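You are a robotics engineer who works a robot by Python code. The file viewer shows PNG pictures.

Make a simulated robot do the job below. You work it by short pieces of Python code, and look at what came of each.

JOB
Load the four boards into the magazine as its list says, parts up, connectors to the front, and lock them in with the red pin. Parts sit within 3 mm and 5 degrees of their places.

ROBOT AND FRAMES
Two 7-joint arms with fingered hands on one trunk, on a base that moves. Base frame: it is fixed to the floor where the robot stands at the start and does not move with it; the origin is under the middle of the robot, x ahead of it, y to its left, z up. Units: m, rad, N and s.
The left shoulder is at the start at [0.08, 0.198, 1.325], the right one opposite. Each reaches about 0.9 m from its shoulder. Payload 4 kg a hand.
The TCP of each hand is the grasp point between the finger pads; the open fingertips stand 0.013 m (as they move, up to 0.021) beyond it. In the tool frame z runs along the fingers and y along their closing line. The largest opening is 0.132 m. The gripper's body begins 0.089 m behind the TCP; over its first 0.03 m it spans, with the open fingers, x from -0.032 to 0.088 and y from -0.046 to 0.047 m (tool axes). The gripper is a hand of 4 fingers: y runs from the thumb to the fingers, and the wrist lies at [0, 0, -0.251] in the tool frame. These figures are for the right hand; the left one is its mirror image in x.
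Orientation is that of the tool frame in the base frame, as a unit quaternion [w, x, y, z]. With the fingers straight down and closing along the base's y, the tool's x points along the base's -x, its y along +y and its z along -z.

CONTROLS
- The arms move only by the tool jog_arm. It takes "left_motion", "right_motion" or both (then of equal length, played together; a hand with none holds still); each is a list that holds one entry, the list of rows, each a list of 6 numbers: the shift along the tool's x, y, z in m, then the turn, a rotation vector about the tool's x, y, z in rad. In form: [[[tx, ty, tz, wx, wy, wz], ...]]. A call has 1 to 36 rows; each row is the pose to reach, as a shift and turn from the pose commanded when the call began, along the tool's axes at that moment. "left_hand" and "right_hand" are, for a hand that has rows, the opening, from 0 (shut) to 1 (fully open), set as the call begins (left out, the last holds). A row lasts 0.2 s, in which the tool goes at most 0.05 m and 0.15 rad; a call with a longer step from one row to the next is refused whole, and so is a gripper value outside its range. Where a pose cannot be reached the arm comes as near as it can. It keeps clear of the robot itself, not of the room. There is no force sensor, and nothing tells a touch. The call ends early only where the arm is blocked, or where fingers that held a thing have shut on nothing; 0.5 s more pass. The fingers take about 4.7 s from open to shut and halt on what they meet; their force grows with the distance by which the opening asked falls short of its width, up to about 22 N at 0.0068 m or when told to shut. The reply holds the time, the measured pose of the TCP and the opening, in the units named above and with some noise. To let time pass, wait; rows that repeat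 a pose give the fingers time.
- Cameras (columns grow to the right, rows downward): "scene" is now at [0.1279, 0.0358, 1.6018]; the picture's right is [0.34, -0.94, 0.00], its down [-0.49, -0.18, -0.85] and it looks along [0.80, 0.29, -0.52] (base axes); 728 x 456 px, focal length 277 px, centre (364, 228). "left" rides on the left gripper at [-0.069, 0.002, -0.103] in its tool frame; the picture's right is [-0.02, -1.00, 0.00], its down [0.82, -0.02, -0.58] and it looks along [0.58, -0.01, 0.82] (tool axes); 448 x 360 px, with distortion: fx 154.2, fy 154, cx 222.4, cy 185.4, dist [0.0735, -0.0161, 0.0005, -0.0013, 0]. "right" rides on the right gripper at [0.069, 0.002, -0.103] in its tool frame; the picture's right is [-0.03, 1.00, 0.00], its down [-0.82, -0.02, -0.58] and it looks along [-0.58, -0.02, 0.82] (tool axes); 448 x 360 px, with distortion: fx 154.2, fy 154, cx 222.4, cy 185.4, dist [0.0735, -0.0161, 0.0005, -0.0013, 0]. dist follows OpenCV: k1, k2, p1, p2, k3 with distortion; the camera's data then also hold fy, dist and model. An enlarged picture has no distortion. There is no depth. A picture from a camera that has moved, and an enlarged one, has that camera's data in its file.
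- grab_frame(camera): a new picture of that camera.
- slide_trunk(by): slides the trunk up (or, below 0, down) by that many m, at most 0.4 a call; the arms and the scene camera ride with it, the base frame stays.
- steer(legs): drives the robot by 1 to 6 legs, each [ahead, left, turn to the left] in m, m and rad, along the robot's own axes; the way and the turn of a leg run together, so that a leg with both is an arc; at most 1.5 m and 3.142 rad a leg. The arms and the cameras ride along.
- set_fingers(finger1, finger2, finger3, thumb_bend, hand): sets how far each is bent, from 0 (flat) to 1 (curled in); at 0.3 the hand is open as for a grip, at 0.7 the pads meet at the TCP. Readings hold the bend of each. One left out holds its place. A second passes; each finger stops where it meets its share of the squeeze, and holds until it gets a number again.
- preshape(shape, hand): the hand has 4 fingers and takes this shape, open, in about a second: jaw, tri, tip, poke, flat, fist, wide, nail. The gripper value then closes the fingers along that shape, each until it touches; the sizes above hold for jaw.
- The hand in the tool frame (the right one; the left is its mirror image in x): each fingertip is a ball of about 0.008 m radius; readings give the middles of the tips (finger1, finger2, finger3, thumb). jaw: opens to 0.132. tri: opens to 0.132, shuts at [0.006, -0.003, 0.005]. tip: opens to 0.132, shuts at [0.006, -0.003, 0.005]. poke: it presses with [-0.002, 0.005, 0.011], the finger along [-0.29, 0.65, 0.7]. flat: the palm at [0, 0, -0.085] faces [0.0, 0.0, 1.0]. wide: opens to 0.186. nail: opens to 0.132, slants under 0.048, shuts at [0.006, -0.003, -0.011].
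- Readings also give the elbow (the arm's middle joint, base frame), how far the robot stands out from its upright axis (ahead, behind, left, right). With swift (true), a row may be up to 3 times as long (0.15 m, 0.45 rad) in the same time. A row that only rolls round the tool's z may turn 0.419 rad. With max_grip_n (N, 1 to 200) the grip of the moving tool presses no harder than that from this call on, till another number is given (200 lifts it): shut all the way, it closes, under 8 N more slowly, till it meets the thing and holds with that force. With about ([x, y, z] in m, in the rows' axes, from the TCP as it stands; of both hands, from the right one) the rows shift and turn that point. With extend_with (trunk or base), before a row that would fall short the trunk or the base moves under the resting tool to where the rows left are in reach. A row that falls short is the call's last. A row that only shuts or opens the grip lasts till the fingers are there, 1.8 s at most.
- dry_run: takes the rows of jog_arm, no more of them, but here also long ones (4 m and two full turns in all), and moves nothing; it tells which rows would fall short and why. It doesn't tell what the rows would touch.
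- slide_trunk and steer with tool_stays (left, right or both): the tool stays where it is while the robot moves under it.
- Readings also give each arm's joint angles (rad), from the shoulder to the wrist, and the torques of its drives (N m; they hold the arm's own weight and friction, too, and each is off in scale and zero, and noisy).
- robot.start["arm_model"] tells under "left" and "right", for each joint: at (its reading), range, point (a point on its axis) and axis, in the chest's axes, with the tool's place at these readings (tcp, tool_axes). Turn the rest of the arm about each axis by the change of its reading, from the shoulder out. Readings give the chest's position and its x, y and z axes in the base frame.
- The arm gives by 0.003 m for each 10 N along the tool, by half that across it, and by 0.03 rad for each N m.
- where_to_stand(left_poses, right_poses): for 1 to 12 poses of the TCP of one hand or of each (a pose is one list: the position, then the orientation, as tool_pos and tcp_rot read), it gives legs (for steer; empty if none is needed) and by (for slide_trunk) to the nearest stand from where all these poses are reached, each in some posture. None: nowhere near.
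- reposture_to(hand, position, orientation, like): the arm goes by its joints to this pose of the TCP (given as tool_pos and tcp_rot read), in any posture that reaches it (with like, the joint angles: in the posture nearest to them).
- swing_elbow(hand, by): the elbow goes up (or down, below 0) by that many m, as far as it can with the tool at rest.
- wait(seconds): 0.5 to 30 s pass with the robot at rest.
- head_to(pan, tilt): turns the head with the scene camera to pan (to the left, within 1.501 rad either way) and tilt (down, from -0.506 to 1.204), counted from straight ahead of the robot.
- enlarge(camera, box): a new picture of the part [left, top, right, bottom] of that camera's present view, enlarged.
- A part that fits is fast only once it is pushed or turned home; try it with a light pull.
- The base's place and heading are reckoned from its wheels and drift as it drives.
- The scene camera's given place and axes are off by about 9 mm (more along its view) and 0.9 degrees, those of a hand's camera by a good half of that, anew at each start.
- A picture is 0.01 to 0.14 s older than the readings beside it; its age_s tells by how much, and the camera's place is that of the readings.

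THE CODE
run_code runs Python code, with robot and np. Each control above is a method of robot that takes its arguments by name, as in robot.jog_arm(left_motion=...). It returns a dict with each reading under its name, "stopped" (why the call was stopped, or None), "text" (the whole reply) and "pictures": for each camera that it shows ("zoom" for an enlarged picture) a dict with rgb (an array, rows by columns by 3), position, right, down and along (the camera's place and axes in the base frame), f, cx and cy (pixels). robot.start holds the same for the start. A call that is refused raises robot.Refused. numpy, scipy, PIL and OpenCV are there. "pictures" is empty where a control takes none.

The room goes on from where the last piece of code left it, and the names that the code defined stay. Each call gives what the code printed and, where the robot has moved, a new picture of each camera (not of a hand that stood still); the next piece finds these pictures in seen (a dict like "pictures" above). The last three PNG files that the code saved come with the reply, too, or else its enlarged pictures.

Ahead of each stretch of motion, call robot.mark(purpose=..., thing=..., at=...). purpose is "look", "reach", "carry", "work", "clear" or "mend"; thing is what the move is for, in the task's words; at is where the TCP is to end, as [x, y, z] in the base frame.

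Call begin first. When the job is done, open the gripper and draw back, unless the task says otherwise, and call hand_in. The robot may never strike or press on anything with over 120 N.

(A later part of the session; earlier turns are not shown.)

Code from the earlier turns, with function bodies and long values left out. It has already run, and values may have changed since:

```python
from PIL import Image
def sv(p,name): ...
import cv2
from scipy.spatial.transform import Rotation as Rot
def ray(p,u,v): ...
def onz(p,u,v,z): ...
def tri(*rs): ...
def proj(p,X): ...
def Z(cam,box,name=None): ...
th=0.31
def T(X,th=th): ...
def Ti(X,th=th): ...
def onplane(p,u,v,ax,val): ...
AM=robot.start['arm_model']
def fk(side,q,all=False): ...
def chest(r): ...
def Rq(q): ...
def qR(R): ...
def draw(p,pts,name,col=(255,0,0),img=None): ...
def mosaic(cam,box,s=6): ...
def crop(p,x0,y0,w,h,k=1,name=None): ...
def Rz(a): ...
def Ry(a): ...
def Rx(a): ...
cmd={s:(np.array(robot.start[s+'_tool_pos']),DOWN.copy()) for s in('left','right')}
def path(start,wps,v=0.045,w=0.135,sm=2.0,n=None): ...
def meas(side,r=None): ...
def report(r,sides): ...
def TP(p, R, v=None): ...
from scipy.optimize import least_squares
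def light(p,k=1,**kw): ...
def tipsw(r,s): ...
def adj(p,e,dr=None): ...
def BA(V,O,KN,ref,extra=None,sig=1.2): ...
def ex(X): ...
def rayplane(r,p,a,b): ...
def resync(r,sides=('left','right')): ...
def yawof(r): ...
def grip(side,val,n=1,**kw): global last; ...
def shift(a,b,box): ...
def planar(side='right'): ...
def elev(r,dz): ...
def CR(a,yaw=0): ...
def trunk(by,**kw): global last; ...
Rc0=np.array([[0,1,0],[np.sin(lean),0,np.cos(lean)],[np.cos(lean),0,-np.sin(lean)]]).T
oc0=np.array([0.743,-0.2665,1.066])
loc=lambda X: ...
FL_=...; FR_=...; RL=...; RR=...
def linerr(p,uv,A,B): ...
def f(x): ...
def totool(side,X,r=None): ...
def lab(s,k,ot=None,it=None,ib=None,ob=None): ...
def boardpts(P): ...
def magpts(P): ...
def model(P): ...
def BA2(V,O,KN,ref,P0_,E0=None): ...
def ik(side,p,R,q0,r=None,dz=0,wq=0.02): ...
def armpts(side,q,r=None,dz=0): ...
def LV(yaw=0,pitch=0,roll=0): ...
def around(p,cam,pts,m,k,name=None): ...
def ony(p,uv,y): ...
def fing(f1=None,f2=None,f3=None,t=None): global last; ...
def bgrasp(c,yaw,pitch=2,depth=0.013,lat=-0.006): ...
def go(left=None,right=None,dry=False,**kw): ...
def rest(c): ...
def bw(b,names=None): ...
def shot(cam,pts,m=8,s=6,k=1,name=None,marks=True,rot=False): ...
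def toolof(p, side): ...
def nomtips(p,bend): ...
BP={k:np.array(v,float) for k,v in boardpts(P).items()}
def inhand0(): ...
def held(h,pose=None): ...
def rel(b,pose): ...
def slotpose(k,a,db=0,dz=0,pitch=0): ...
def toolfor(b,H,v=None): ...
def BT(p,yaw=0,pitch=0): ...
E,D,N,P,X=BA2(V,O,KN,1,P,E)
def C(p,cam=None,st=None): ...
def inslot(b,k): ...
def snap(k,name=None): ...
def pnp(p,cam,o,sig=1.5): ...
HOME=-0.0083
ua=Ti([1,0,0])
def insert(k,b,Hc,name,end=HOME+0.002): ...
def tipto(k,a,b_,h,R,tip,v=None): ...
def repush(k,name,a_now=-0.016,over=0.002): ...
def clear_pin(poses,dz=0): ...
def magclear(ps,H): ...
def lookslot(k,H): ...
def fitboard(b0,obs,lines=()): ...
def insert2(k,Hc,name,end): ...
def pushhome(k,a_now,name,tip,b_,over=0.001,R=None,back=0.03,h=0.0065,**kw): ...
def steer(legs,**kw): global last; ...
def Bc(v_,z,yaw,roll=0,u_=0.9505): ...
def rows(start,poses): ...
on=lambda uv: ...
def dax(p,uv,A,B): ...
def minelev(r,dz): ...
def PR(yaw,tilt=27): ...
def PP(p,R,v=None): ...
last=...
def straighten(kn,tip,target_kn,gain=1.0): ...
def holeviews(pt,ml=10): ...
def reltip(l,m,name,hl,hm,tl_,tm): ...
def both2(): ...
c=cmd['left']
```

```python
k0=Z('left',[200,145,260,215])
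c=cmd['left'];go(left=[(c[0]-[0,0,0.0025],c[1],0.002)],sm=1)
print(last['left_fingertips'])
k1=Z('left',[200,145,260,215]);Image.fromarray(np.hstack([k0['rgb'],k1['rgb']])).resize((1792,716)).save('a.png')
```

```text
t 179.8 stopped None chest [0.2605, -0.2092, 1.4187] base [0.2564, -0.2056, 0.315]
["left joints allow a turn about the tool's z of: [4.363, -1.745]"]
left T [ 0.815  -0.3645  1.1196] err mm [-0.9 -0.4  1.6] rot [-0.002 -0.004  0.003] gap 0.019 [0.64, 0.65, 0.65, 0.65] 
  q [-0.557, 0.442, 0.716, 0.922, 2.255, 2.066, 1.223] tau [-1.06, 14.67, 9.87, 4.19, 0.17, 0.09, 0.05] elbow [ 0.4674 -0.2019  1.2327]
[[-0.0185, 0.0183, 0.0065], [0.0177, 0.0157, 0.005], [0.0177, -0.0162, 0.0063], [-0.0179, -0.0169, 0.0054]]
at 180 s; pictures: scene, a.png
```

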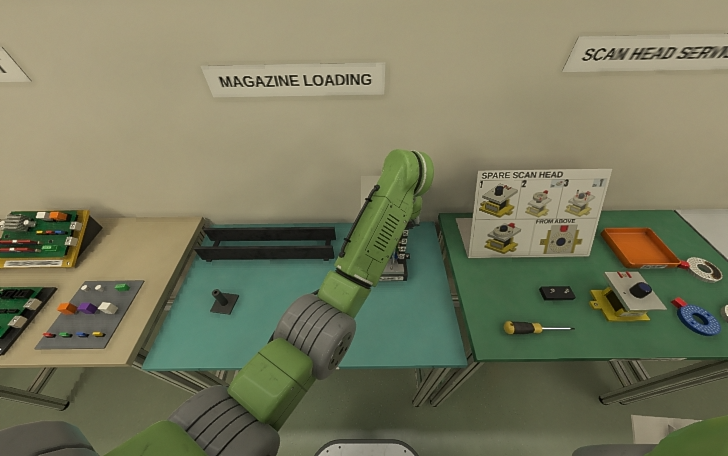

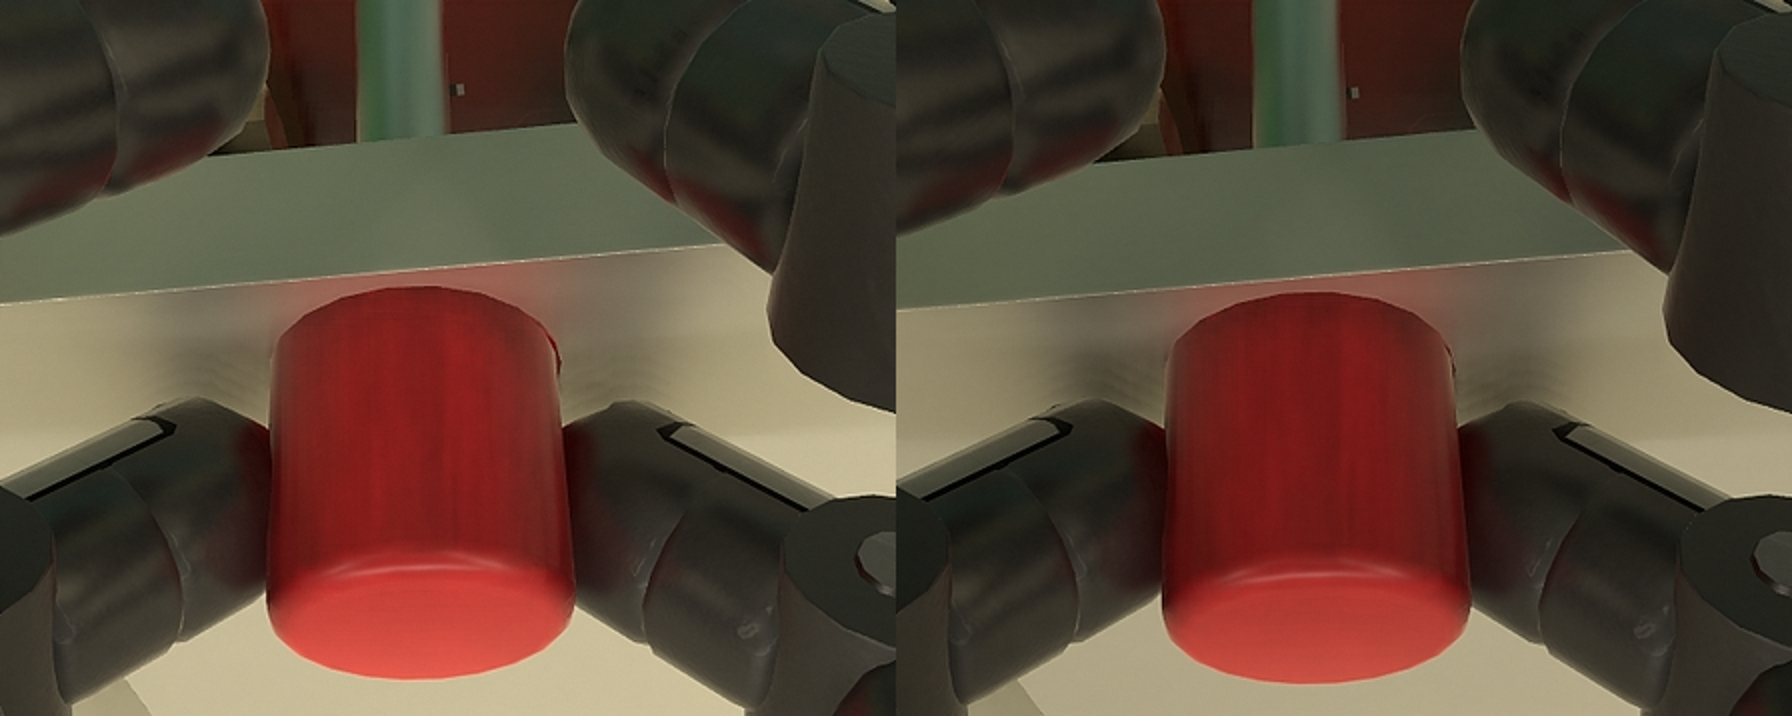

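```python
import inspect
print(Rc0,oc0,RL,RR,FL_,FR_)
for c in ['scene','right','left']:
    p=robot.grab_frame(camera=c)['pictures'][c]; Image.fromarray(cv2.resize(p['rgb'],None,fx=2,fy=2,interpolation=cv2.INTER_CUBIC)).save(f'{c}.png')
```

```text
(array([ 0.777 , -0.0325,  1.044 ]), array([[ 0.3051, -0.9348, -0.1817],
       [-0.9523, -0.2995, -0.0582],
       [ 0.    ,  0.1908, -0.9816]]))
[[ 0.      0.5105  0.8599]
 [ 1.      0.      0.    ]
 [ 0.      0.8599 -0.5105]] [ 0.743  -0.2665  1.066 ] [ 0.211  -0.2043  0.1679] [-0.211  -0.2043  0.1679] [ 0.211  -0.3019  0.0036] [-0.211  -0.3019  0.0036]
at 180 s; pictures: scene.png, right.png, left.png
```

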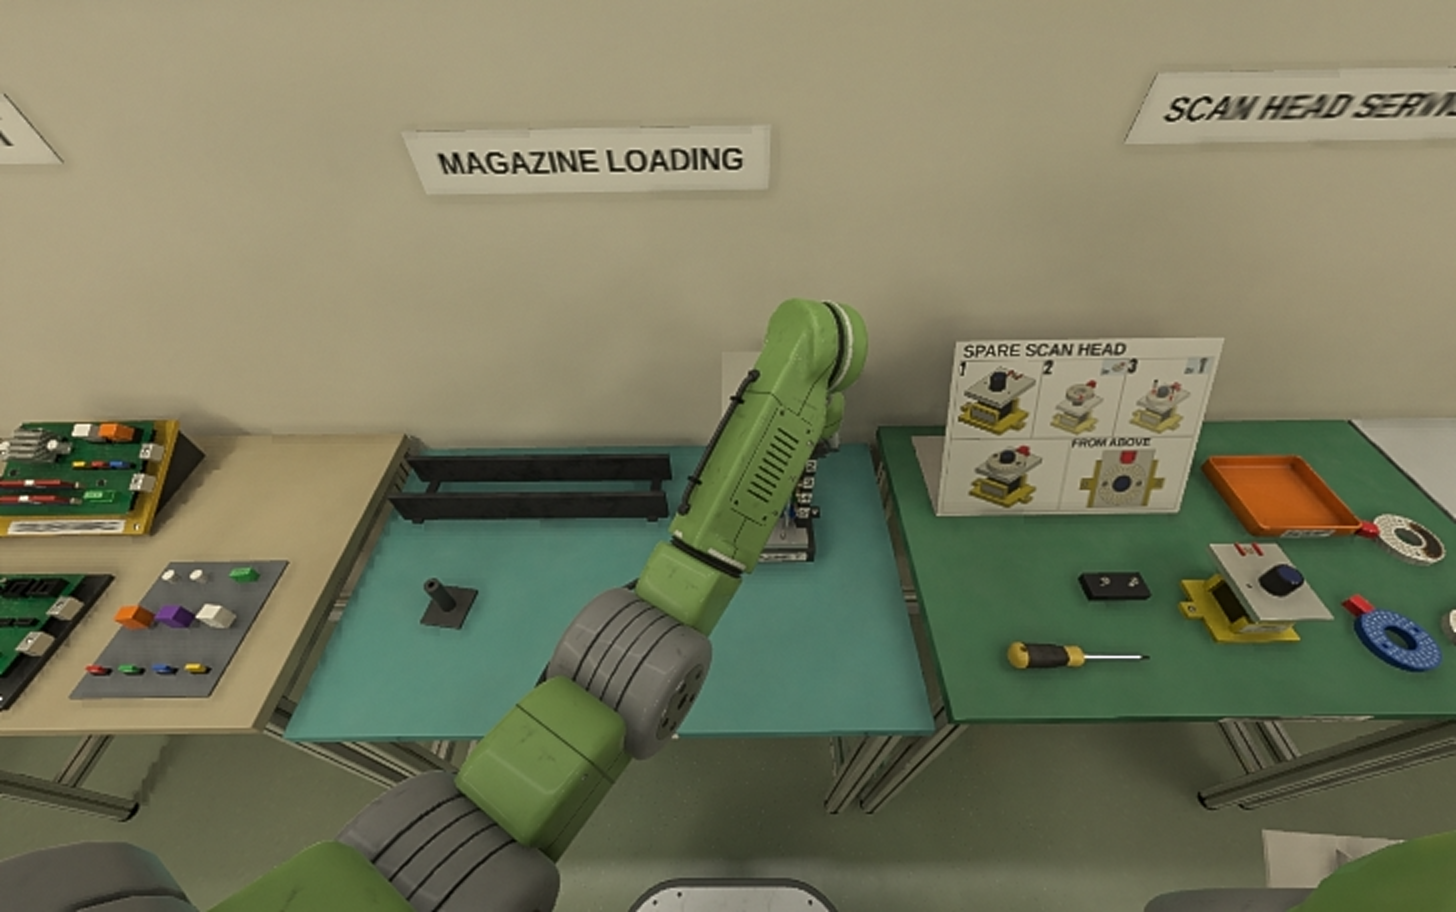

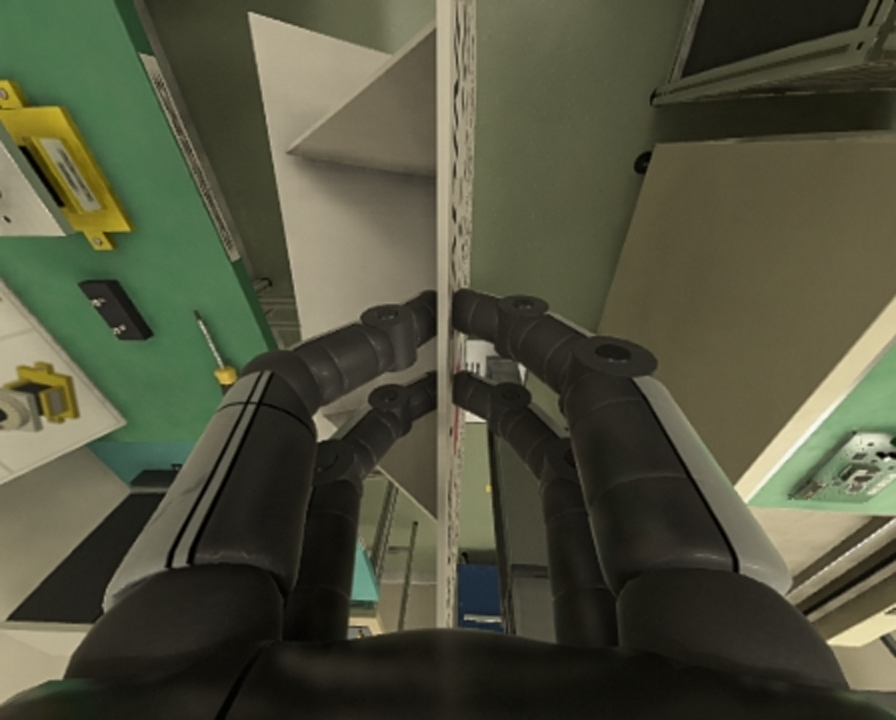

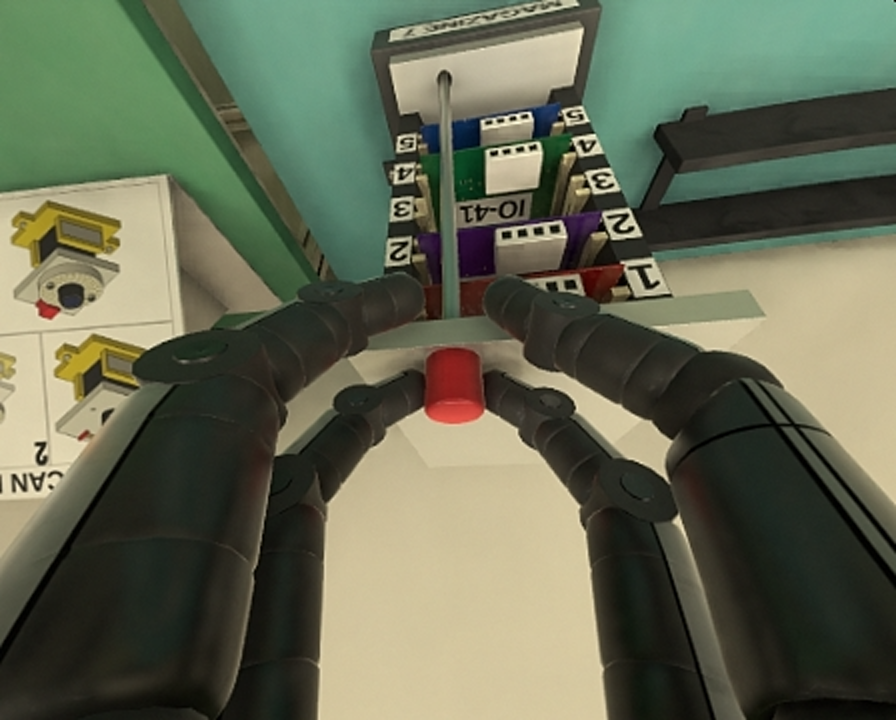

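```python
p0=T(cmd['left'][0]);print(p0)
wl=[TP(p0+[-0.004,0,0.035],PR(-8),0.02),TP(p0+[-0.02,0.01,0.07],PR(-8),0.03),TP([0.76,-0.20,1.20],PR(0,35)),TP([0.72,0.0,1.19],PR(10,40)),TP([0.66,0.16,1.17],PR(18,40))]
r=go(left=wl,dry=True)
```

```text
[ 0.8159 -0.3641  1.118 ]
17 every row is in reach
left fingertips at the last pose, as now bent (base frame): [[0.582, 0.333, 1.154], [0.603, 0.351, 1.178], [0.585, 0.377, 1.177], [0.562, 0.36, 1.155]]
at 180 s; pictures: scene
```

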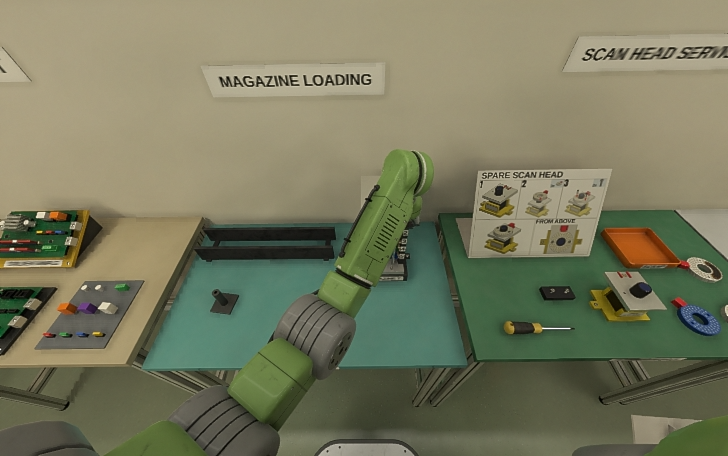

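```python
wl=[TP(p0+[-0.004,0,0.035],PR(-8),0.02),TP(p0+[-0.015,0.01,0.065],PR(-8),0.03),TP([0.79,-0.20,1.19],PR(0,32)),TP([0.775,-0.02,1.185],PR(10,34)),TP([0.74,0.15,1.17],PR(22,34))]
r=go(left=wl,dry=True)
if r['text'].startswith('every row'):
    robot.mark(purpose='clear',thing='red pin',at=[float(x) for x in wl[-1][0]])
    fing(.60,.60,.60,.60)
    Z('left',[160,110,300,225],'rel.png')
```

```text
17 every row is in reach
left fingertips at the last pose, as now bent (base frame): [[0.661, 0.347, 1.155], [0.683, 0.367, 1.176], [0.663, 0.392, 1.175], [0.639, 0.373, 1.156]]
t 181.1 stopped None chest [0.2583, -0.2089, 1.4195] base [0.2563, -0.2056, 0.315]
left T [ 0.8138 -0.364   1.1214] err mm [-2.   0.   3.4] rot [-0.006 -0.005  0.001] gap 0.0334 [0.6, 0.6, 0.6, 0.6] 
  q [-0.557, 0.44, 0.717, 0.923, 2.253, 2.066, 1.223] tau [-0.45, 14.49, 8.62, 3.49, -0.34, -0.19, 0.02] elbow [ 0.4674 -0.2019  1.2327]
  tips [[-0.0174, 0.0242, 0.0065], [0.018, 0.0227, 0.0074], [0.0179, -0.0234, 0.0078], [-0.0177, -0.0235, 0.0048]]
at 181 s; pictures: scene, left, rel.png
```

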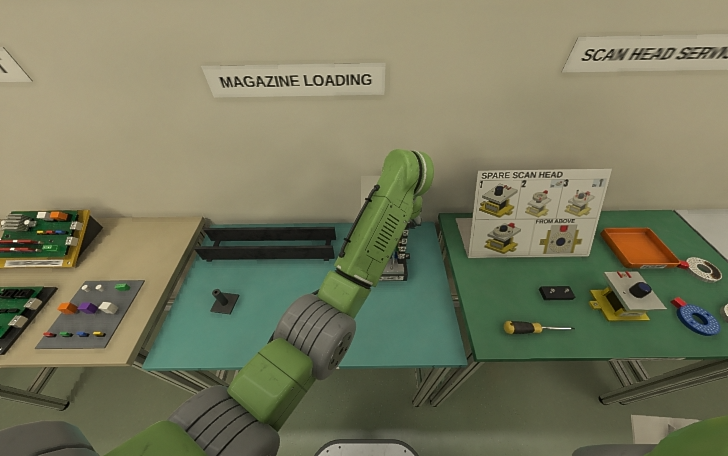

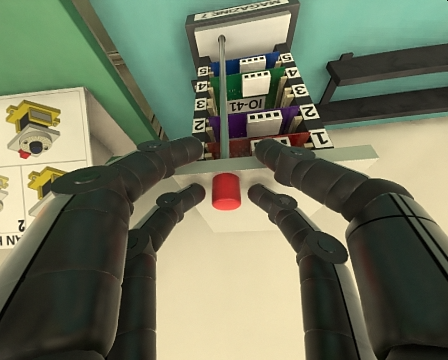

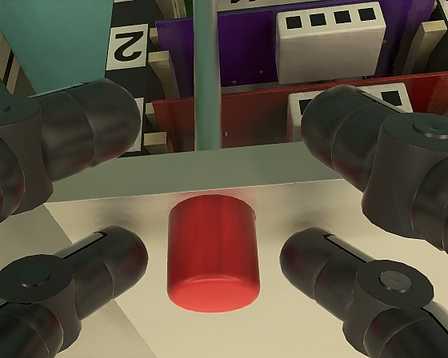

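```python
pre={'l1':Z('left',[170,0,340,150],'pre1.png')}
r=go(left=wl,left_hand=1.0)
m=Z('scene',[345,165,445,290],'mag.png')
```

```text
t 185.1 stopped None chest [0.2584, -0.2084, 1.4183] base [0.2563, -0.2056, 0.315]
["left joints allow a turn about the tool's z of: [3.84, -2.443]"]
left T [0.7394 0.1498 1.171 ] err mm [-0.6 -0.2  1. ] rot [0.005 0.004 0.001] gap 0.132 [0.3, 0.3, 0.3, 0.3] 
  q [0.461, -0.04, 0.998, 1.421, 2.382, 2.239, 0.709] tau [-0.85, 11.61, 10.63, 4.78, 0.0, -0.55, 0.05] elbow [ 0.3966 -0.0081  1.1809]
at 185 s; pictures: scene, left, pre1.png, mag.png
```

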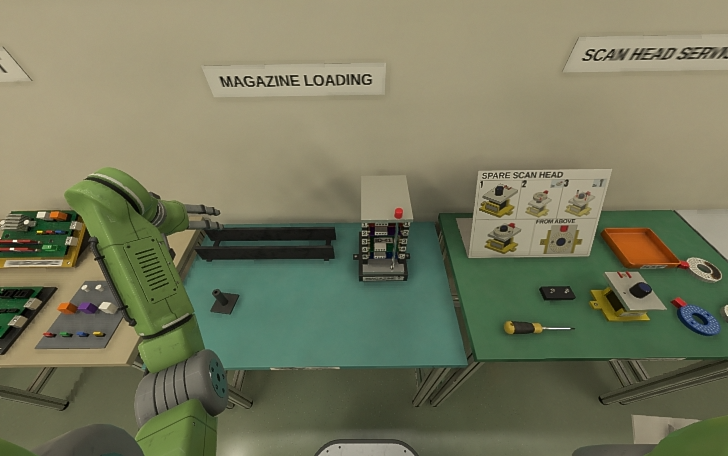

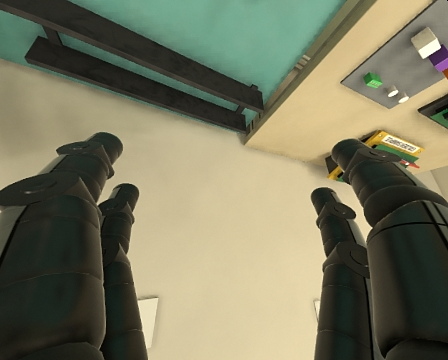

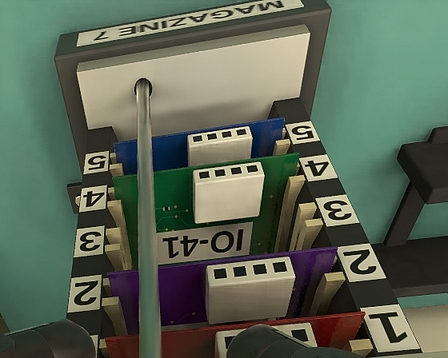

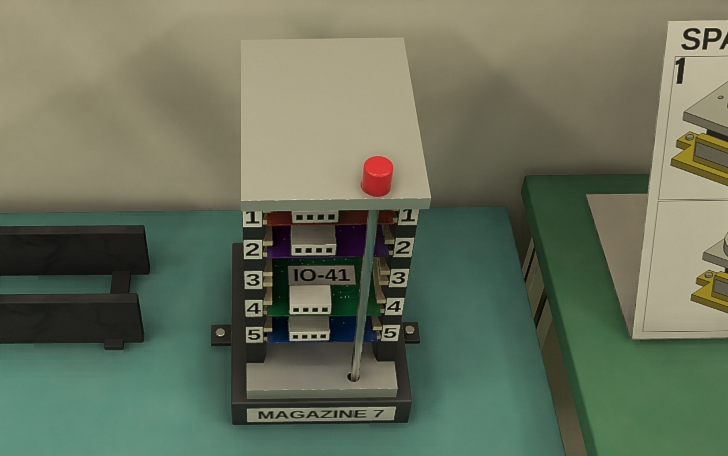

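```python
zs=Z('scene',[615,400,700,456],'zs.png')
zr=Z('right',[100,0,260,128],'zr.png')
zr2=Z('right',[140,170,290,300],'zr2.png')
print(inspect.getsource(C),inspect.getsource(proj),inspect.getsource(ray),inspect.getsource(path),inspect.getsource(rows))
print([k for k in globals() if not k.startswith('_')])
```

```text
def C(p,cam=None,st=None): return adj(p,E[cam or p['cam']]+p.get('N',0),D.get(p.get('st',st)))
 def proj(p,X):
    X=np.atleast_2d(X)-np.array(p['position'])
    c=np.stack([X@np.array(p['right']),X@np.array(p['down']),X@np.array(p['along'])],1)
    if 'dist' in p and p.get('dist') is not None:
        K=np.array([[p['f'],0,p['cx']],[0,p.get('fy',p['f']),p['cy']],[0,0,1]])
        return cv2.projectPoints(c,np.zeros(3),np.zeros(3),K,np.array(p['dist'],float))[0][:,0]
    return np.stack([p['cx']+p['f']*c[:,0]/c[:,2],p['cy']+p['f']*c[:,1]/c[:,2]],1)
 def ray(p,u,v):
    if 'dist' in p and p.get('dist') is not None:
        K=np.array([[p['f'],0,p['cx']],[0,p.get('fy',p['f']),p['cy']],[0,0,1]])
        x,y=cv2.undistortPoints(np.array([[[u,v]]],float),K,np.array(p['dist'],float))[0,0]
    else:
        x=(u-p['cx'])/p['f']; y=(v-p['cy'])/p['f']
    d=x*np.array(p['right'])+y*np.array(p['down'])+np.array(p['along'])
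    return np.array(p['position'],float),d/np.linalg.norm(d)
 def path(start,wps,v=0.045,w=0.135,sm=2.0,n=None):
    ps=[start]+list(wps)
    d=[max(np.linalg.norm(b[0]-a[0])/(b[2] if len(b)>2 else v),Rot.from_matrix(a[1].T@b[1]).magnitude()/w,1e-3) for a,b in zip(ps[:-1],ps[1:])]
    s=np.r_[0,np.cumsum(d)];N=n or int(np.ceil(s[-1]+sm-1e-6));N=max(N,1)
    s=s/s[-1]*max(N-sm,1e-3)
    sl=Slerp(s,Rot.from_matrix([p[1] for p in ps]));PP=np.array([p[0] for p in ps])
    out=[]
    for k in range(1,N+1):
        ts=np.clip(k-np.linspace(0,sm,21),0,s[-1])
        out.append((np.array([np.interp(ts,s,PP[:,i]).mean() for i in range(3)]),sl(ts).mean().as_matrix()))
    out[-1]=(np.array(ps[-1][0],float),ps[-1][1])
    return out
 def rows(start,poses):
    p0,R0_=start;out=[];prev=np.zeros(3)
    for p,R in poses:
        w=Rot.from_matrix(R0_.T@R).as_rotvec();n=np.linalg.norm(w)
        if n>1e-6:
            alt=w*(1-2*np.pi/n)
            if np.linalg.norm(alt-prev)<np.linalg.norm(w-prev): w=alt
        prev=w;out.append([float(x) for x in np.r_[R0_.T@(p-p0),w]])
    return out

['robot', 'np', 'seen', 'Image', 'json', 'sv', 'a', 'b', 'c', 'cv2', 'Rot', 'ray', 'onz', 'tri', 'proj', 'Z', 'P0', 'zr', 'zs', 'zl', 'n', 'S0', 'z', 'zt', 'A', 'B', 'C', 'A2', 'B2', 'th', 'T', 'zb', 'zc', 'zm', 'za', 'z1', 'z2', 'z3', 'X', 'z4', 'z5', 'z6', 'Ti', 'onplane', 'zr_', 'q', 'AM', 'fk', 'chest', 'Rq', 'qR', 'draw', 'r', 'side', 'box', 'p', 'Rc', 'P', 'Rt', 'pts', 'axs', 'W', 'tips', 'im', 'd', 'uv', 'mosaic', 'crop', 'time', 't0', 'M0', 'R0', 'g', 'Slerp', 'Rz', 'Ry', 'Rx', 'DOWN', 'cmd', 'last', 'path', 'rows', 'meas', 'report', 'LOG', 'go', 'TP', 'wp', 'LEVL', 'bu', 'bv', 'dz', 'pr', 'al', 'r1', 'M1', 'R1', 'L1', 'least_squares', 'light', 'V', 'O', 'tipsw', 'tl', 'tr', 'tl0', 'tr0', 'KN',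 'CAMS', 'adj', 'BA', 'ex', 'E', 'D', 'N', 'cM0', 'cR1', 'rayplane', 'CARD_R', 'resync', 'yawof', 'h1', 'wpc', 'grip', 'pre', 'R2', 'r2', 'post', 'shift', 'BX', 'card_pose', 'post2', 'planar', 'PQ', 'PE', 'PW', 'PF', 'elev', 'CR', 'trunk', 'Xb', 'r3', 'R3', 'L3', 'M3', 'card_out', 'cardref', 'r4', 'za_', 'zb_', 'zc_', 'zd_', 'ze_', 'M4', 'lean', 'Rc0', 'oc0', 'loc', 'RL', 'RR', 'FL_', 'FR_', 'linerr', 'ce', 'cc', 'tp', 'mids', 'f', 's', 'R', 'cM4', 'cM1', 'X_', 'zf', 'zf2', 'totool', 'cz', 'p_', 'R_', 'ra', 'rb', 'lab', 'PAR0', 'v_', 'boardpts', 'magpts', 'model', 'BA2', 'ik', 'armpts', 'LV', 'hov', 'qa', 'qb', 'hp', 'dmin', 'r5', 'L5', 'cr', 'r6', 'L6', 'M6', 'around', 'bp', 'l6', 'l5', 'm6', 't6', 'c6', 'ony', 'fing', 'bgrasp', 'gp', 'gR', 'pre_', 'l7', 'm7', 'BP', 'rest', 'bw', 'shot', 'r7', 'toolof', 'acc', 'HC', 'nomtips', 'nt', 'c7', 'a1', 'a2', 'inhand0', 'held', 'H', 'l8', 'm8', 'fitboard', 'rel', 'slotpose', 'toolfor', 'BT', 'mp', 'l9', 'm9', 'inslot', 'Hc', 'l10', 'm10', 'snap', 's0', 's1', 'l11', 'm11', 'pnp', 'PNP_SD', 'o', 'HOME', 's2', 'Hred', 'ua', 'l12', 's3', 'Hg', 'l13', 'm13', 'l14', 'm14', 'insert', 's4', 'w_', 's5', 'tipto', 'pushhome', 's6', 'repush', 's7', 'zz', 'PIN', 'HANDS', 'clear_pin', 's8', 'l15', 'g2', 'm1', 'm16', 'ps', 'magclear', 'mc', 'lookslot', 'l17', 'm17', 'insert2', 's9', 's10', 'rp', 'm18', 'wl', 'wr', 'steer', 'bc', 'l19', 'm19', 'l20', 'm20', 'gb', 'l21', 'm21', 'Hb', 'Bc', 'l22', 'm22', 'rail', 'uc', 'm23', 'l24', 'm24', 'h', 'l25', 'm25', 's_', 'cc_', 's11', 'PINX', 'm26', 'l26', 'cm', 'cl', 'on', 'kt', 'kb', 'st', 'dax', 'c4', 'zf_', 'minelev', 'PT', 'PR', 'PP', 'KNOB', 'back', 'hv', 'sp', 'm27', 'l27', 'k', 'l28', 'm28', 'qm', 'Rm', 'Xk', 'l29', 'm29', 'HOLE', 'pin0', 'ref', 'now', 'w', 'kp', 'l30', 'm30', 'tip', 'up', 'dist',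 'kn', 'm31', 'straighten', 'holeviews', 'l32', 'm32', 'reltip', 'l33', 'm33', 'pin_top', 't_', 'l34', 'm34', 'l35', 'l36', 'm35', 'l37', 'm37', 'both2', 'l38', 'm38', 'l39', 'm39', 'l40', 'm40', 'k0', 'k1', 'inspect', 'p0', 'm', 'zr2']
at 185 s; pictures: zs.png, zr.png, zr2.png
```

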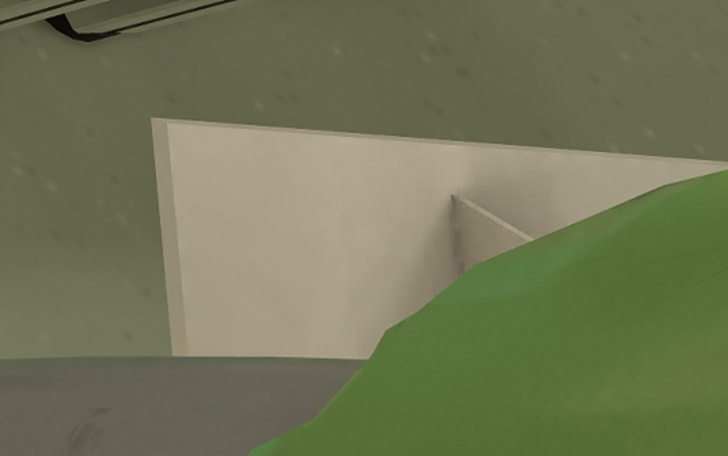

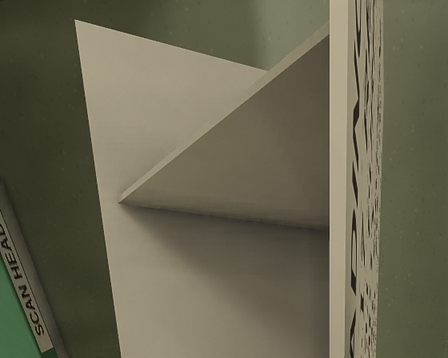

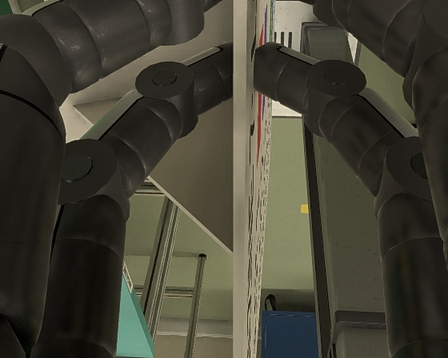

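```python
print(E.keys())
czs,czr,czr2=C(zs,'scene'),C(zr,'right'),C(zr2,'right')
pm,Rm_=meas('right')
TLc,TRc=np.array([.211,0,0]),np.array([-.211,0,0])
# nominal: card x=+v, y=up, z=+u  in the tool frame for CR(0)
Rn=CR(0).T@np.array([[0,0,1],[1,0,0],[0,1,0.]])
def cardW(x,pose=(pm,Rm_)):
    Rl=Rot.from_rotvec(x[3:6]).as_matrix()@Rn
    return lambda q:pose[0]+pose[1]@(x[:3]+Rl@np.array(q))
def le(p,A_,B_,uv):
    o,d=ray(p,*uv);n=np.cross(A_-o,B_-o);return d@n/np.linalg.norm(n)
def pe(p,A_,uv):
    o,d=ray(p,*uv);e=(A_-o)/np.linalg.norm(A_-o);return e-d
def res(x):
    Wc=cardW(x);sr=.004;ss=.006
    r=[*pe(czr,Wc(RR),(75,20))/sr,*pe(czs,Wc(RL),(151,118))/ss,le(czr,Wc(RR),Wc(RL),(121,357))/sr,le(czr,Wc(RR),Wc(FR_),(268,70))/sr,
       le(czs,Wc(RR),Wc(RL),(727,161))/ss,le(czs,Wc(RL),Wc(FL_),(173,355))/ss,
       le(czr,Wc(TLc),Wc(TRc),(347,5))/sr,le(czr,Wc(TLc),Wc(TRc),(346,350))/sr,le(czr2,Wc(TLc),Wc(TRc),(252,350))/sr]
    Rl=Rot.from_rotvec(x[3:6]).as_matrix()@Rn;q=Rl.T@(np.array([0,0,.004])-x[:3])
    r+=[(q[2]-.0015)/.002,(q[1]+.028)/.008,q[0]/.02]
    return r
fit=least_squares(res,[0,0,-.024,0,0.2,0]);xc=fit.x;print(xc,np.degrees(xc[3:]),np.round(fit.fun,1))
Wc=cardW(xc)
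for n_,q_ in dict(TL=TLc,TR=TRc,FL=FL_,FR=FR_,RL=RL,RR=RR).items(): print(n_,T(Wc(q_)),' orig',oc0+Rc0@q_)
Rl=Rot.from_rotvec(xc[3:6]).as_matrix()@Rn
print('pinch in card',Rl.T@(np.array([0,0,.004])-xc[:3]))
Rgoal=Rc0@Rl.T;pgoal=oc0-Rgoal@xc[:3];print(pgoal,Rgoal)
```

```text
dict_keys(['scene', 'left', 'right'])
[ 0.0087  0.0012 -0.0137 -0.0769 -0.3044 -0.0036] [ -4.4078 -17.4403  -0.2051] [ 0.6 -0.1  0.3 -0.7 -0.4  0.   0.4 -0.4  0.3  0.4  0.1 -0.4  0.7  0.6  1.1  0.1]
TL [ 0.2249 -0.8196  1.2567]  orig [ 0.743  -0.0555  1.066 ]
TR [ 0.2286 -1.2219  1.1292]  orig [ 0.743  -0.4775  1.066 ]
FL [ 0.219  -0.7285  0.9689]  orig [ 0.592  -0.0555  0.8046]
FR [ 0.2227 -1.1308  0.8415]  orig [ 0.592  -0.4775  0.8046]
RL [ 0.3862 -0.755   1.0573]  orig [ 0.783  -0.0555  0.8046]
RR [ 0.3899 -1.1573  0.9299]  orig [ 0.783  -0.4775  0.8046]
pinch in card [ 0.003  -0.0193  0.0026]
[ 0.7371 -0.2623  1.0515] [[ 0.1398 -0.8962 -0.421 ]
 [-0.954  -0.0081 -0.2995]
 [ 0.2651  0.4435 -0.8562]]
at 185 s; pictures: none, as the robot has not moved
```

```python
def foot(p,name,k=2):
    im=cv2.resize(p['rgb'],None,fx=k,fy=k,interpolation=cv2.INTER_CUBIC)
    for u in np.arange(-0.15,0.56,0.05):
        for v in np.arange(0.0,0.66,0.05):
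            Xw=Ti([u,v,0],th);c=Xw-np.array(p['position'])
            if c@np.array(p['along'])/np.linalg.norm(c)>0.45:
                uv=proj(p,Xw)[0]*k;cv2.circle(im,(int(uv[0]),int(uv[1])),2,(255,0,0),-1)
    Image.fromarray(im).save(name)
foot(robot.start['pictures']['left'],'f1.png')
foot(robot.grab_frame(camera='scene')['pictures']['scene'],'f2.png')
foot(robot.start['pictures']['right'],'f3.png')
print(robot.start['stands out'])
```

```text
[0.591, 0.275, 0.414, 0.285]
at 185 s; pictures: f1.png, f2.png, f3.png
```

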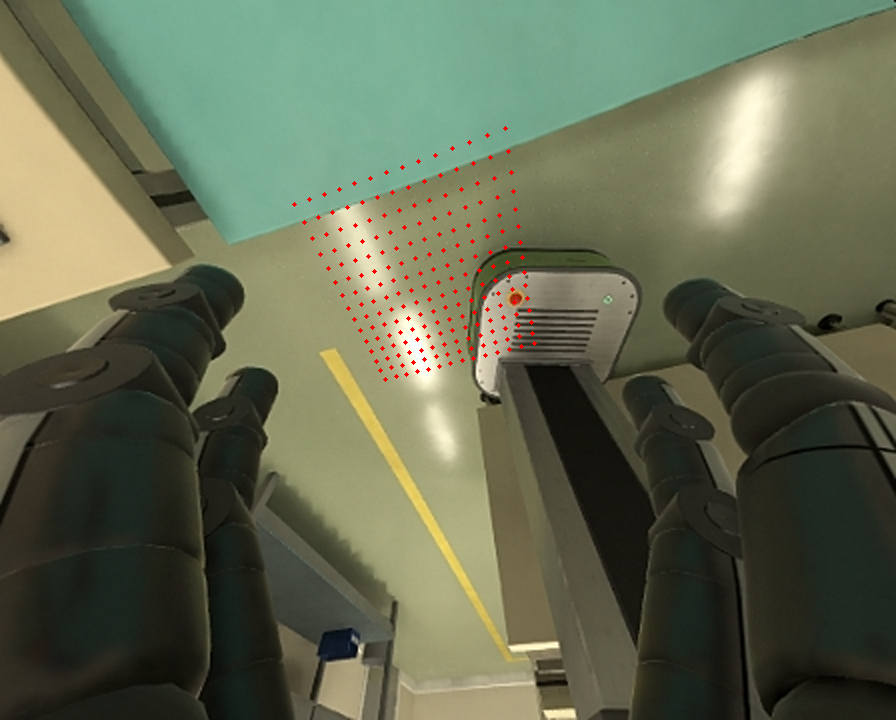

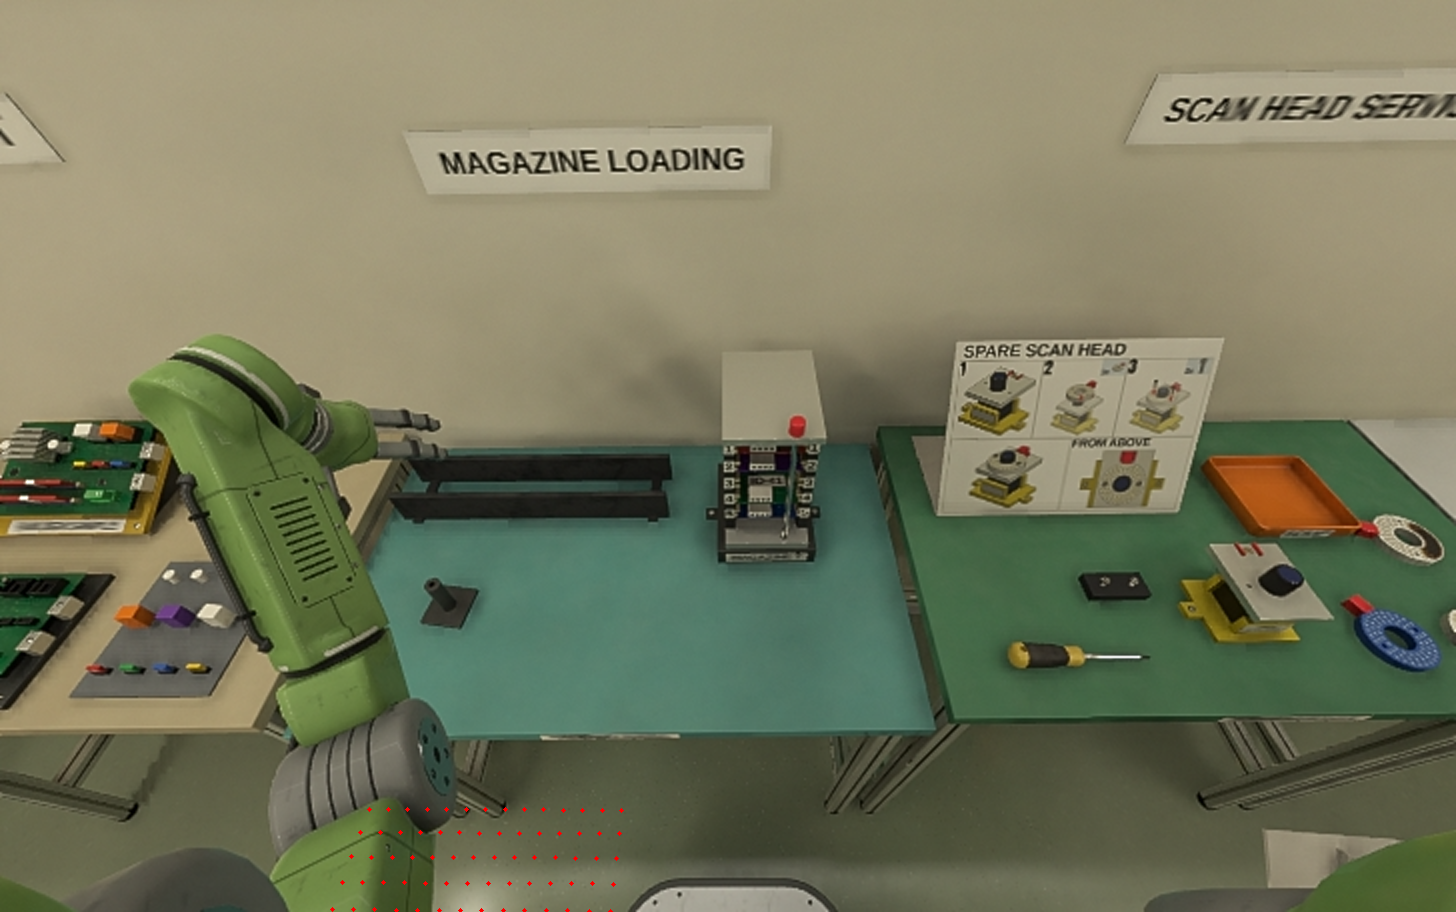

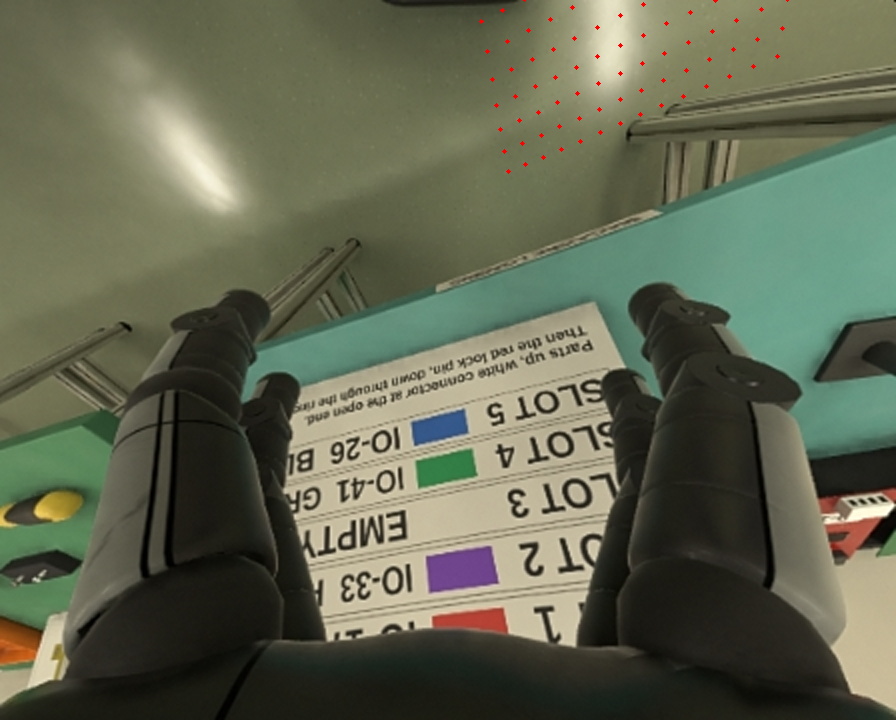

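```python
RcV=np.array([[0,0,1],[1,0,0],[0,1,0.]]);BC=(FL_+FR_)/2
def cardtool(b,lean_,roll=0,yaw=0,give=0,x=None):
    x=xc if x is None else x
    Rl=Rot.from_rotvec(x[3:6]).as_matrix()@Rn
    Rk=Rz(np.radians(yaw))@Rx(np.radians(roll))@Ry(np.radians(lean_))@RcV
    o=np.array(b)-Rk@BC;Rh=Rk@Rl.T;p=o-Rh@x[:3]
    return p,Rh@Rx(np.radians(give))
def sh(pose,s,v=None): return TP(pose[0]-np.array([s[0],s[1],0]),pose[1],v)
wpsC=[cardtool([0.40,-0.44,0.89],0,4),cardtool([0.54,-0.34,0.86],0),cardtool([0.592,-0.268,0.825],6),cardtool([0.592,-0.268,0.8046],14),cardtool([0.592,-0.268,0.8046],22),cardtool([0.592,-0.268,0.8046],30)]
for w_ in wpsC: print(w_[0],w_[1][:,2])
print(AM['right']['range'])
for s in [(0.0,0.40),(0.0,0.45),(0.02,0.45),(0.0,0.5),(0.02,0.5)]:
    print('shift',s);r=go(right=[sh(w_,s) for w_ in wpsC],dry=True)
    q=last['right_joint angles']
    for i,ps in enumerate(path(cmd['right'],[sh(w_,s) for w_ in wpsC])):
        q,e=ik('right',*ps,q)
        if i%3==0: print('   ',i,np.round(q,2),round(e,3))
```

```text
[ 0.3987 -0.4558  1.176 ] [ 0.0751 -0.2325 -0.9697]
[ 0.5387 -0.3358  1.1464] [ 0.0751 -0.2995 -0.9511]
[ 0.6207 -0.2638  1.1099] [-0.0247 -0.2995 -0.9538]
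[ 0.66   -0.2638  1.0828] [-0.1572 -0.2995 -0.941 ]
[ 0.6981 -0.2638  1.0706] [-0.2866 -0.2995 -0.91  ]
[ 0.7341 -0.2638  1.0532] [-0.4105 -0.2995 -0.8613]
[[-1.8675, 1.8675], [-1.15192, 2.16421], [-0.45379, 1.65806], [0.03491, 2.56563], [-2.86234, 2.86234], [-2.86234, 2.86234], [-3.00197, 3.00197]]
shift (0.0, 0.4)
18 right hand would fall short: row 6 (row 6: joint 3, 6 at its end (1 is at the shoulder); short by 0.022 m and 0.017 rad; another posture of the arm reaches the last pose; with extend_with the robot looks for a place from which the rows are in reach)
right fingertips at the last pose, as now bent (base frame): [[0.901, -0.426, 1.058], [0.885, -0.395, 1.048], [0.895, -0.392, 1.042], [0.911, -0.422, 1.053]]
    0 [ 1.65  0.48  1.31  0.19  2.15  2.59 -2.67] 0.0
    3 [ 1.47 -0.11  1.66  0.63  1.99  2.77 -2.65] 0.0
    6 [ 1.16 -0.51  1.66  1.16  1.81  2.86 -2.47] 0.002
    9 [ 0.76 -0.58  1.54  1.36  1.66  2.86 -2.15] 0.0
    12 [ 0.37 -0.41  1.45  1.15  1.52  2.86 -1.85] 0.0
    15 [ 0.22  0.32  0.97  0.56  1.44  2.84 -1.71] 0.0
shift (0.0, 0.45)
17 every row is in reach
right fingertips at the last pose, as now bent (base frame): [[0.916, -0.474, 1.058], [0.901, -0.443, 1.048], [0.911, -0.439, 1.042], [0.927, -0.47, 1.053]]
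    0 [ 1.65  0.49  1.3   0.19  2.15  2.58 -2.67] 0.0
    3 [ 1.44 -0.05  1.65  0.54  2.12  2.61 -2.48] 0.0
    6 [ 1.12 -0.38  1.65  0.98  2.01  2.63 -2.22] 0.0
    9 [ 0.75 -0.47  1.56  1.15  1.87  2.61 -1.92] 0.0
    12 [ 0.41 -0.19  1.39  0.88  1.7   2.65 -1.68] 0.0
    15 [ 0.29  0.67  0.64  0.38  1.66  2.57 -1.51] 0.0
shift (0.02, 0.45)
16 every row is in reach
right fingertips at the last pose, as now bent (base frame): [[0.897, -0.48, 1.058], [0.882, -0.449, 1.048], [0.892, -0.446, 1.042], [0.908, -0.476, 1.053]]
    0 [ 1.65  0.48  1.31  0.19  2.15  2.58 -2.67] 0.0
    3 [ 1.44 -0.12  1.66  0.63  2.1   2.64 -2.5 ] 0.0
    6 [ 1.1  -0.47  1.64  1.1   1.97  2.65 -2.23] 0.0
    9 [ 0.68 -0.5   1.54  1.2   1.8   2.65 -1.91] 0.0
    12 [ 0.37 -0.06  1.29  0.75  1.61  2.7  -1.71] 0.0
    15 [ 0.29  0.65  0.65  0.39  1.6   2.62 -1.57] 0.0
shift (0.0, 0.5)
16 every row is in reach
right fingertips at the last pose, as now bent (base frame): [[0.931, -0.521, 1.058], [0.916, -0.49, 1.048], [0.926, -0.487, 1.042], [0.942, -0.517, 1.053]]
    0 [ 1.64  0.5   1.29  0.2   2.15  2.58 -2.66] 0.0
    3 [ 1.41  0.09  1.5   0.55  2.16  2.56 -2.41] 0.0
    6 [ 1.1  -0.21  1.55  0.87  2.08  2.52 -2.12] 0.0
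    9 [ 0.74 -0.29  1.49  0.98  1.94  2.51 -1.83] 0.0
    12 [ 0.45  0.14  1.18  0.62  1.76  2.52 -1.62] 0.0
    15 [ 0.36  0.97  0.3   0.3   1.81  2.35 -1.37] 0.0
shift (0.02, 0.5)
16 every row is in reach
right fingertips at the last pose, as now bent (base frame): [[0.912, -0.527, 1.058], [0.897, -0.496, 1.048], [0.907, -0.493, 1.042], [0.923, -0.524, 1.053]]
    0 [ 1.65  0.49  1.29  0.2   2.15  2.58 -2.66] 0.0
    3 [ 1.42  0.04  1.53  0.58  2.16  2.55 -2.42] 0.0
    6 [ 1.12 -0.28  1.58  0.91  2.08  2.52 -2.14] 0.0
    9 [ 0.76 -0.36  1.52  1.02  1.94  2.51 -1.85] 0.0
    12 [ 0.47  0.06  1.24  0.65  1.74  2.54 -1.66] 0.0
    15 [ 0.37  0.78  0.53  0.32  1.73  2.44 -1.47] 0.0
at 185 s; pictures: scene
```

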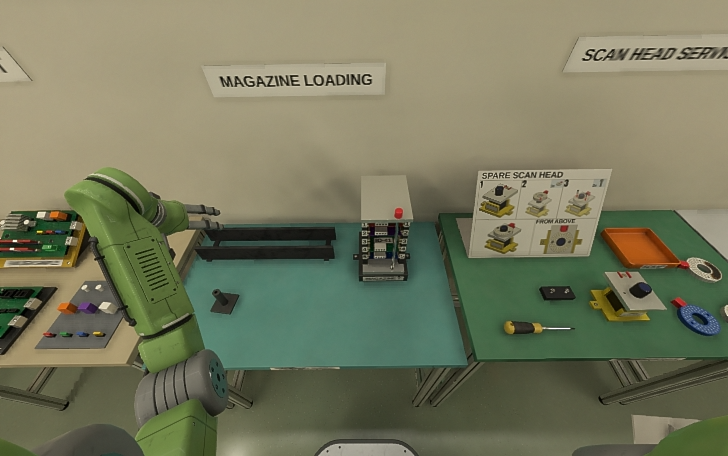

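```python
print(HOME, BP if len(str(BP))<1500 else list(BP))
mfin=Z('scene',[352,203,424,275]);
Image.fromarray(cv2.resize(mfin['rgb'][:,120:600],None,fx=2.4,fy=2.4,interpolation=cv2.INTER_CUBIC)).save('fin.png')
```

```text
-0.0083 {'FL': array([0.  , 0.05, 0.  ]), 'FR': array([ 0.  , -0.05,  0.  ]), 'BL': array([0.16, 0.05, 0.  ]), 'BR': array([ 0.16, -0.05,  0.  ]), 'c1': array([0.0015, 0.0303, 0.    ]), 'c2': array([ 0.0015, -0.0062,  0.    ]), 'c3': array([ 0.0015, -0.0062,  0.0139]), 'c4': array([0.0015, 0.0303, 0.0139]), 'c5': array([0.0225, 0.0303, 0.0139]), 'c6': array([ 0.0225, -0.0062,  0.0139]), 'FLu': array([ 0.    ,  0.05  , -0.0016]), 'FRu': array([ 0.    , -0.05  , -0.0016]), 'BLu': array([ 0.16  ,  0.05  , -0.0016]), 'BRu': array([ 0.16  , -0.05  , -0.0016])}
at 185 s; pictures: fin.png
```

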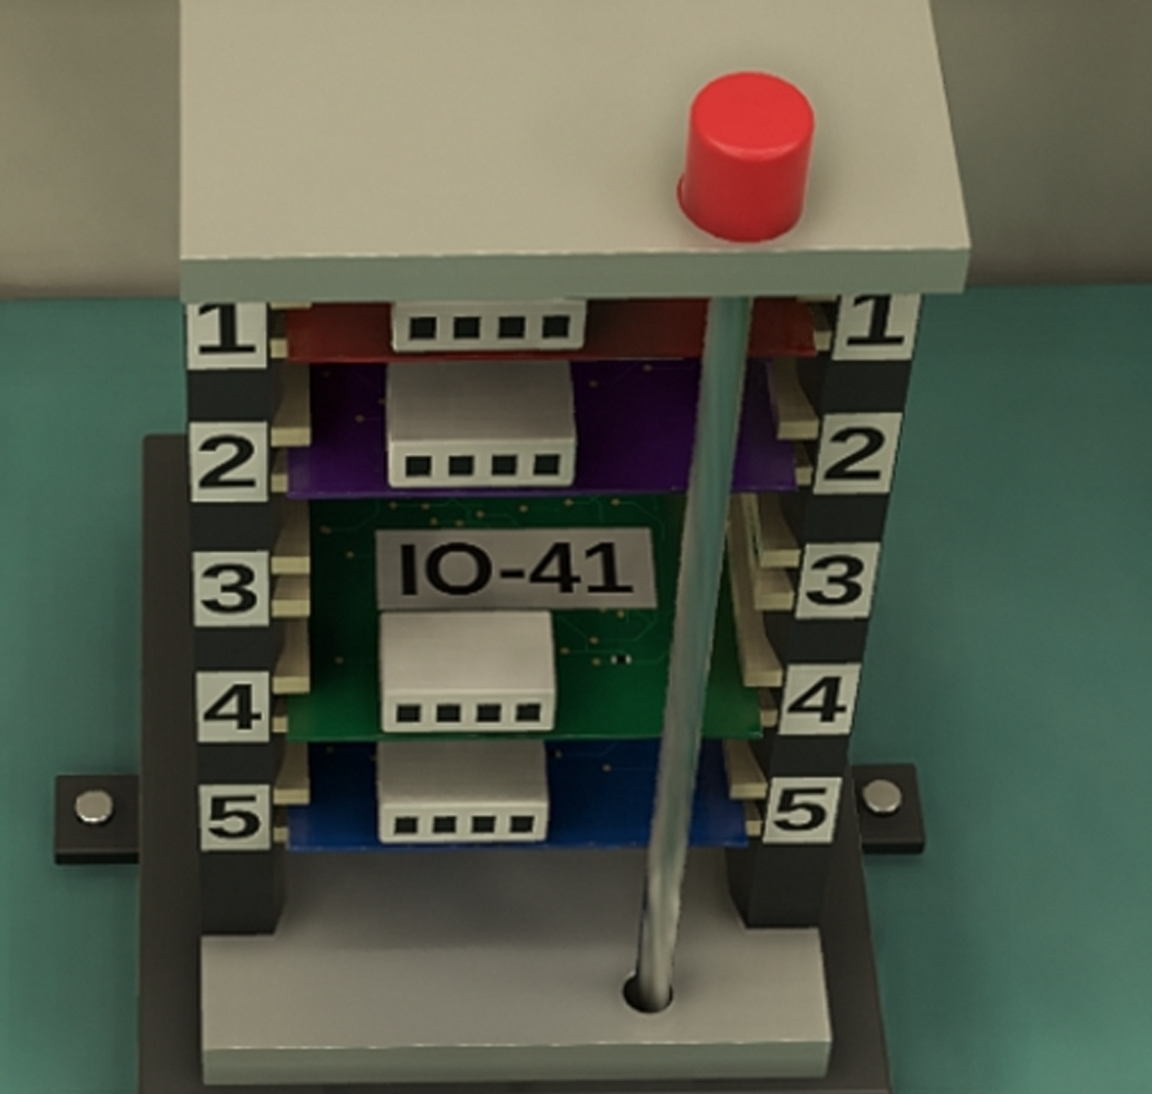

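```python
refM=m
cm_=C(refM,'scene')
zroof=T(X['roofFL'])[2]
REF={'rFL':onz(cm_,241,201,zroof),'rFR':onz(cm_,430,197,zroof),'rBL':onz(cm_,241,40,zroof),'rBR':onz(cm_,403,37,zroof),'bFL':onz(cm_,232,424,0.801),'bFR':onz(cm_,409,421,0.801)}
for k_,v_ in REF.items(): print(k_,T(v_))
print(T(X['roofFL']))
g0=Z('right',[100,0,290,215])
robot.mark(purpose='carry',thing='list card',at=[float(x) for x in Ti([0.734,-0.264,1.053],th)])
r=steer([[0.022,0.48,0.0]]);resync(r)
g1=Z('right',[100,0,290,215]);Image.fromarray(np.hstack([g0['rgb'],g1['rgb']])).save('g.png')
```

```text
rFL [ 0.8177 -0.2651  1.1129]
rFR [ 0.821  -0.4045  1.1129]
rBL [ 1.0078 -0.2625  1.1129]
rBR [ 1.0107 -0.4022  1.1129]
bFL [ 0.8145 -0.2502  0.801 ]
bFR [ 0.8177 -0.4214  0.801 ]
[ 0.8181 -0.2652  1.1129]
t 188.6 stopped None chest [0.1358, 0.2398, 1.418] base [0.1348, 0.2393, 0.319]
left T [0.7557 0.6161 1.1697] err mm [-2.6  3.2 -0.3] rot [0.006 0.004 0.002] gap 0.132 [0.3, 0.3, 0.3, 0.3] 
  q [0.463, -0.042, 1.0, 1.421, 2.382, 2.239, 0.707] tau [-1.09, 11.67, 11.17, 4.78, -0.04, -0.37, 0.03] elbow [0.4146 0.4537 1.1861]
right T [ 0.2486 -0.5473  1.1804] err mm [-1.6  4.3  3.7] rot [0.002 0.005 0.004] gap 0.0019 [0.71, 0.71, 0.71, 0.69] 
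  q [1.667, 0.562, 1.236, 0.161, 2.15, 2.574, -2.688] tau [0.74, 16.24, 14.38, 7.21, 0.28, 0.07, 0.05] elbow [ 0.2595 -0.2512  1.3484]
at 189 s; pictures: scene, right, left, g.png
```

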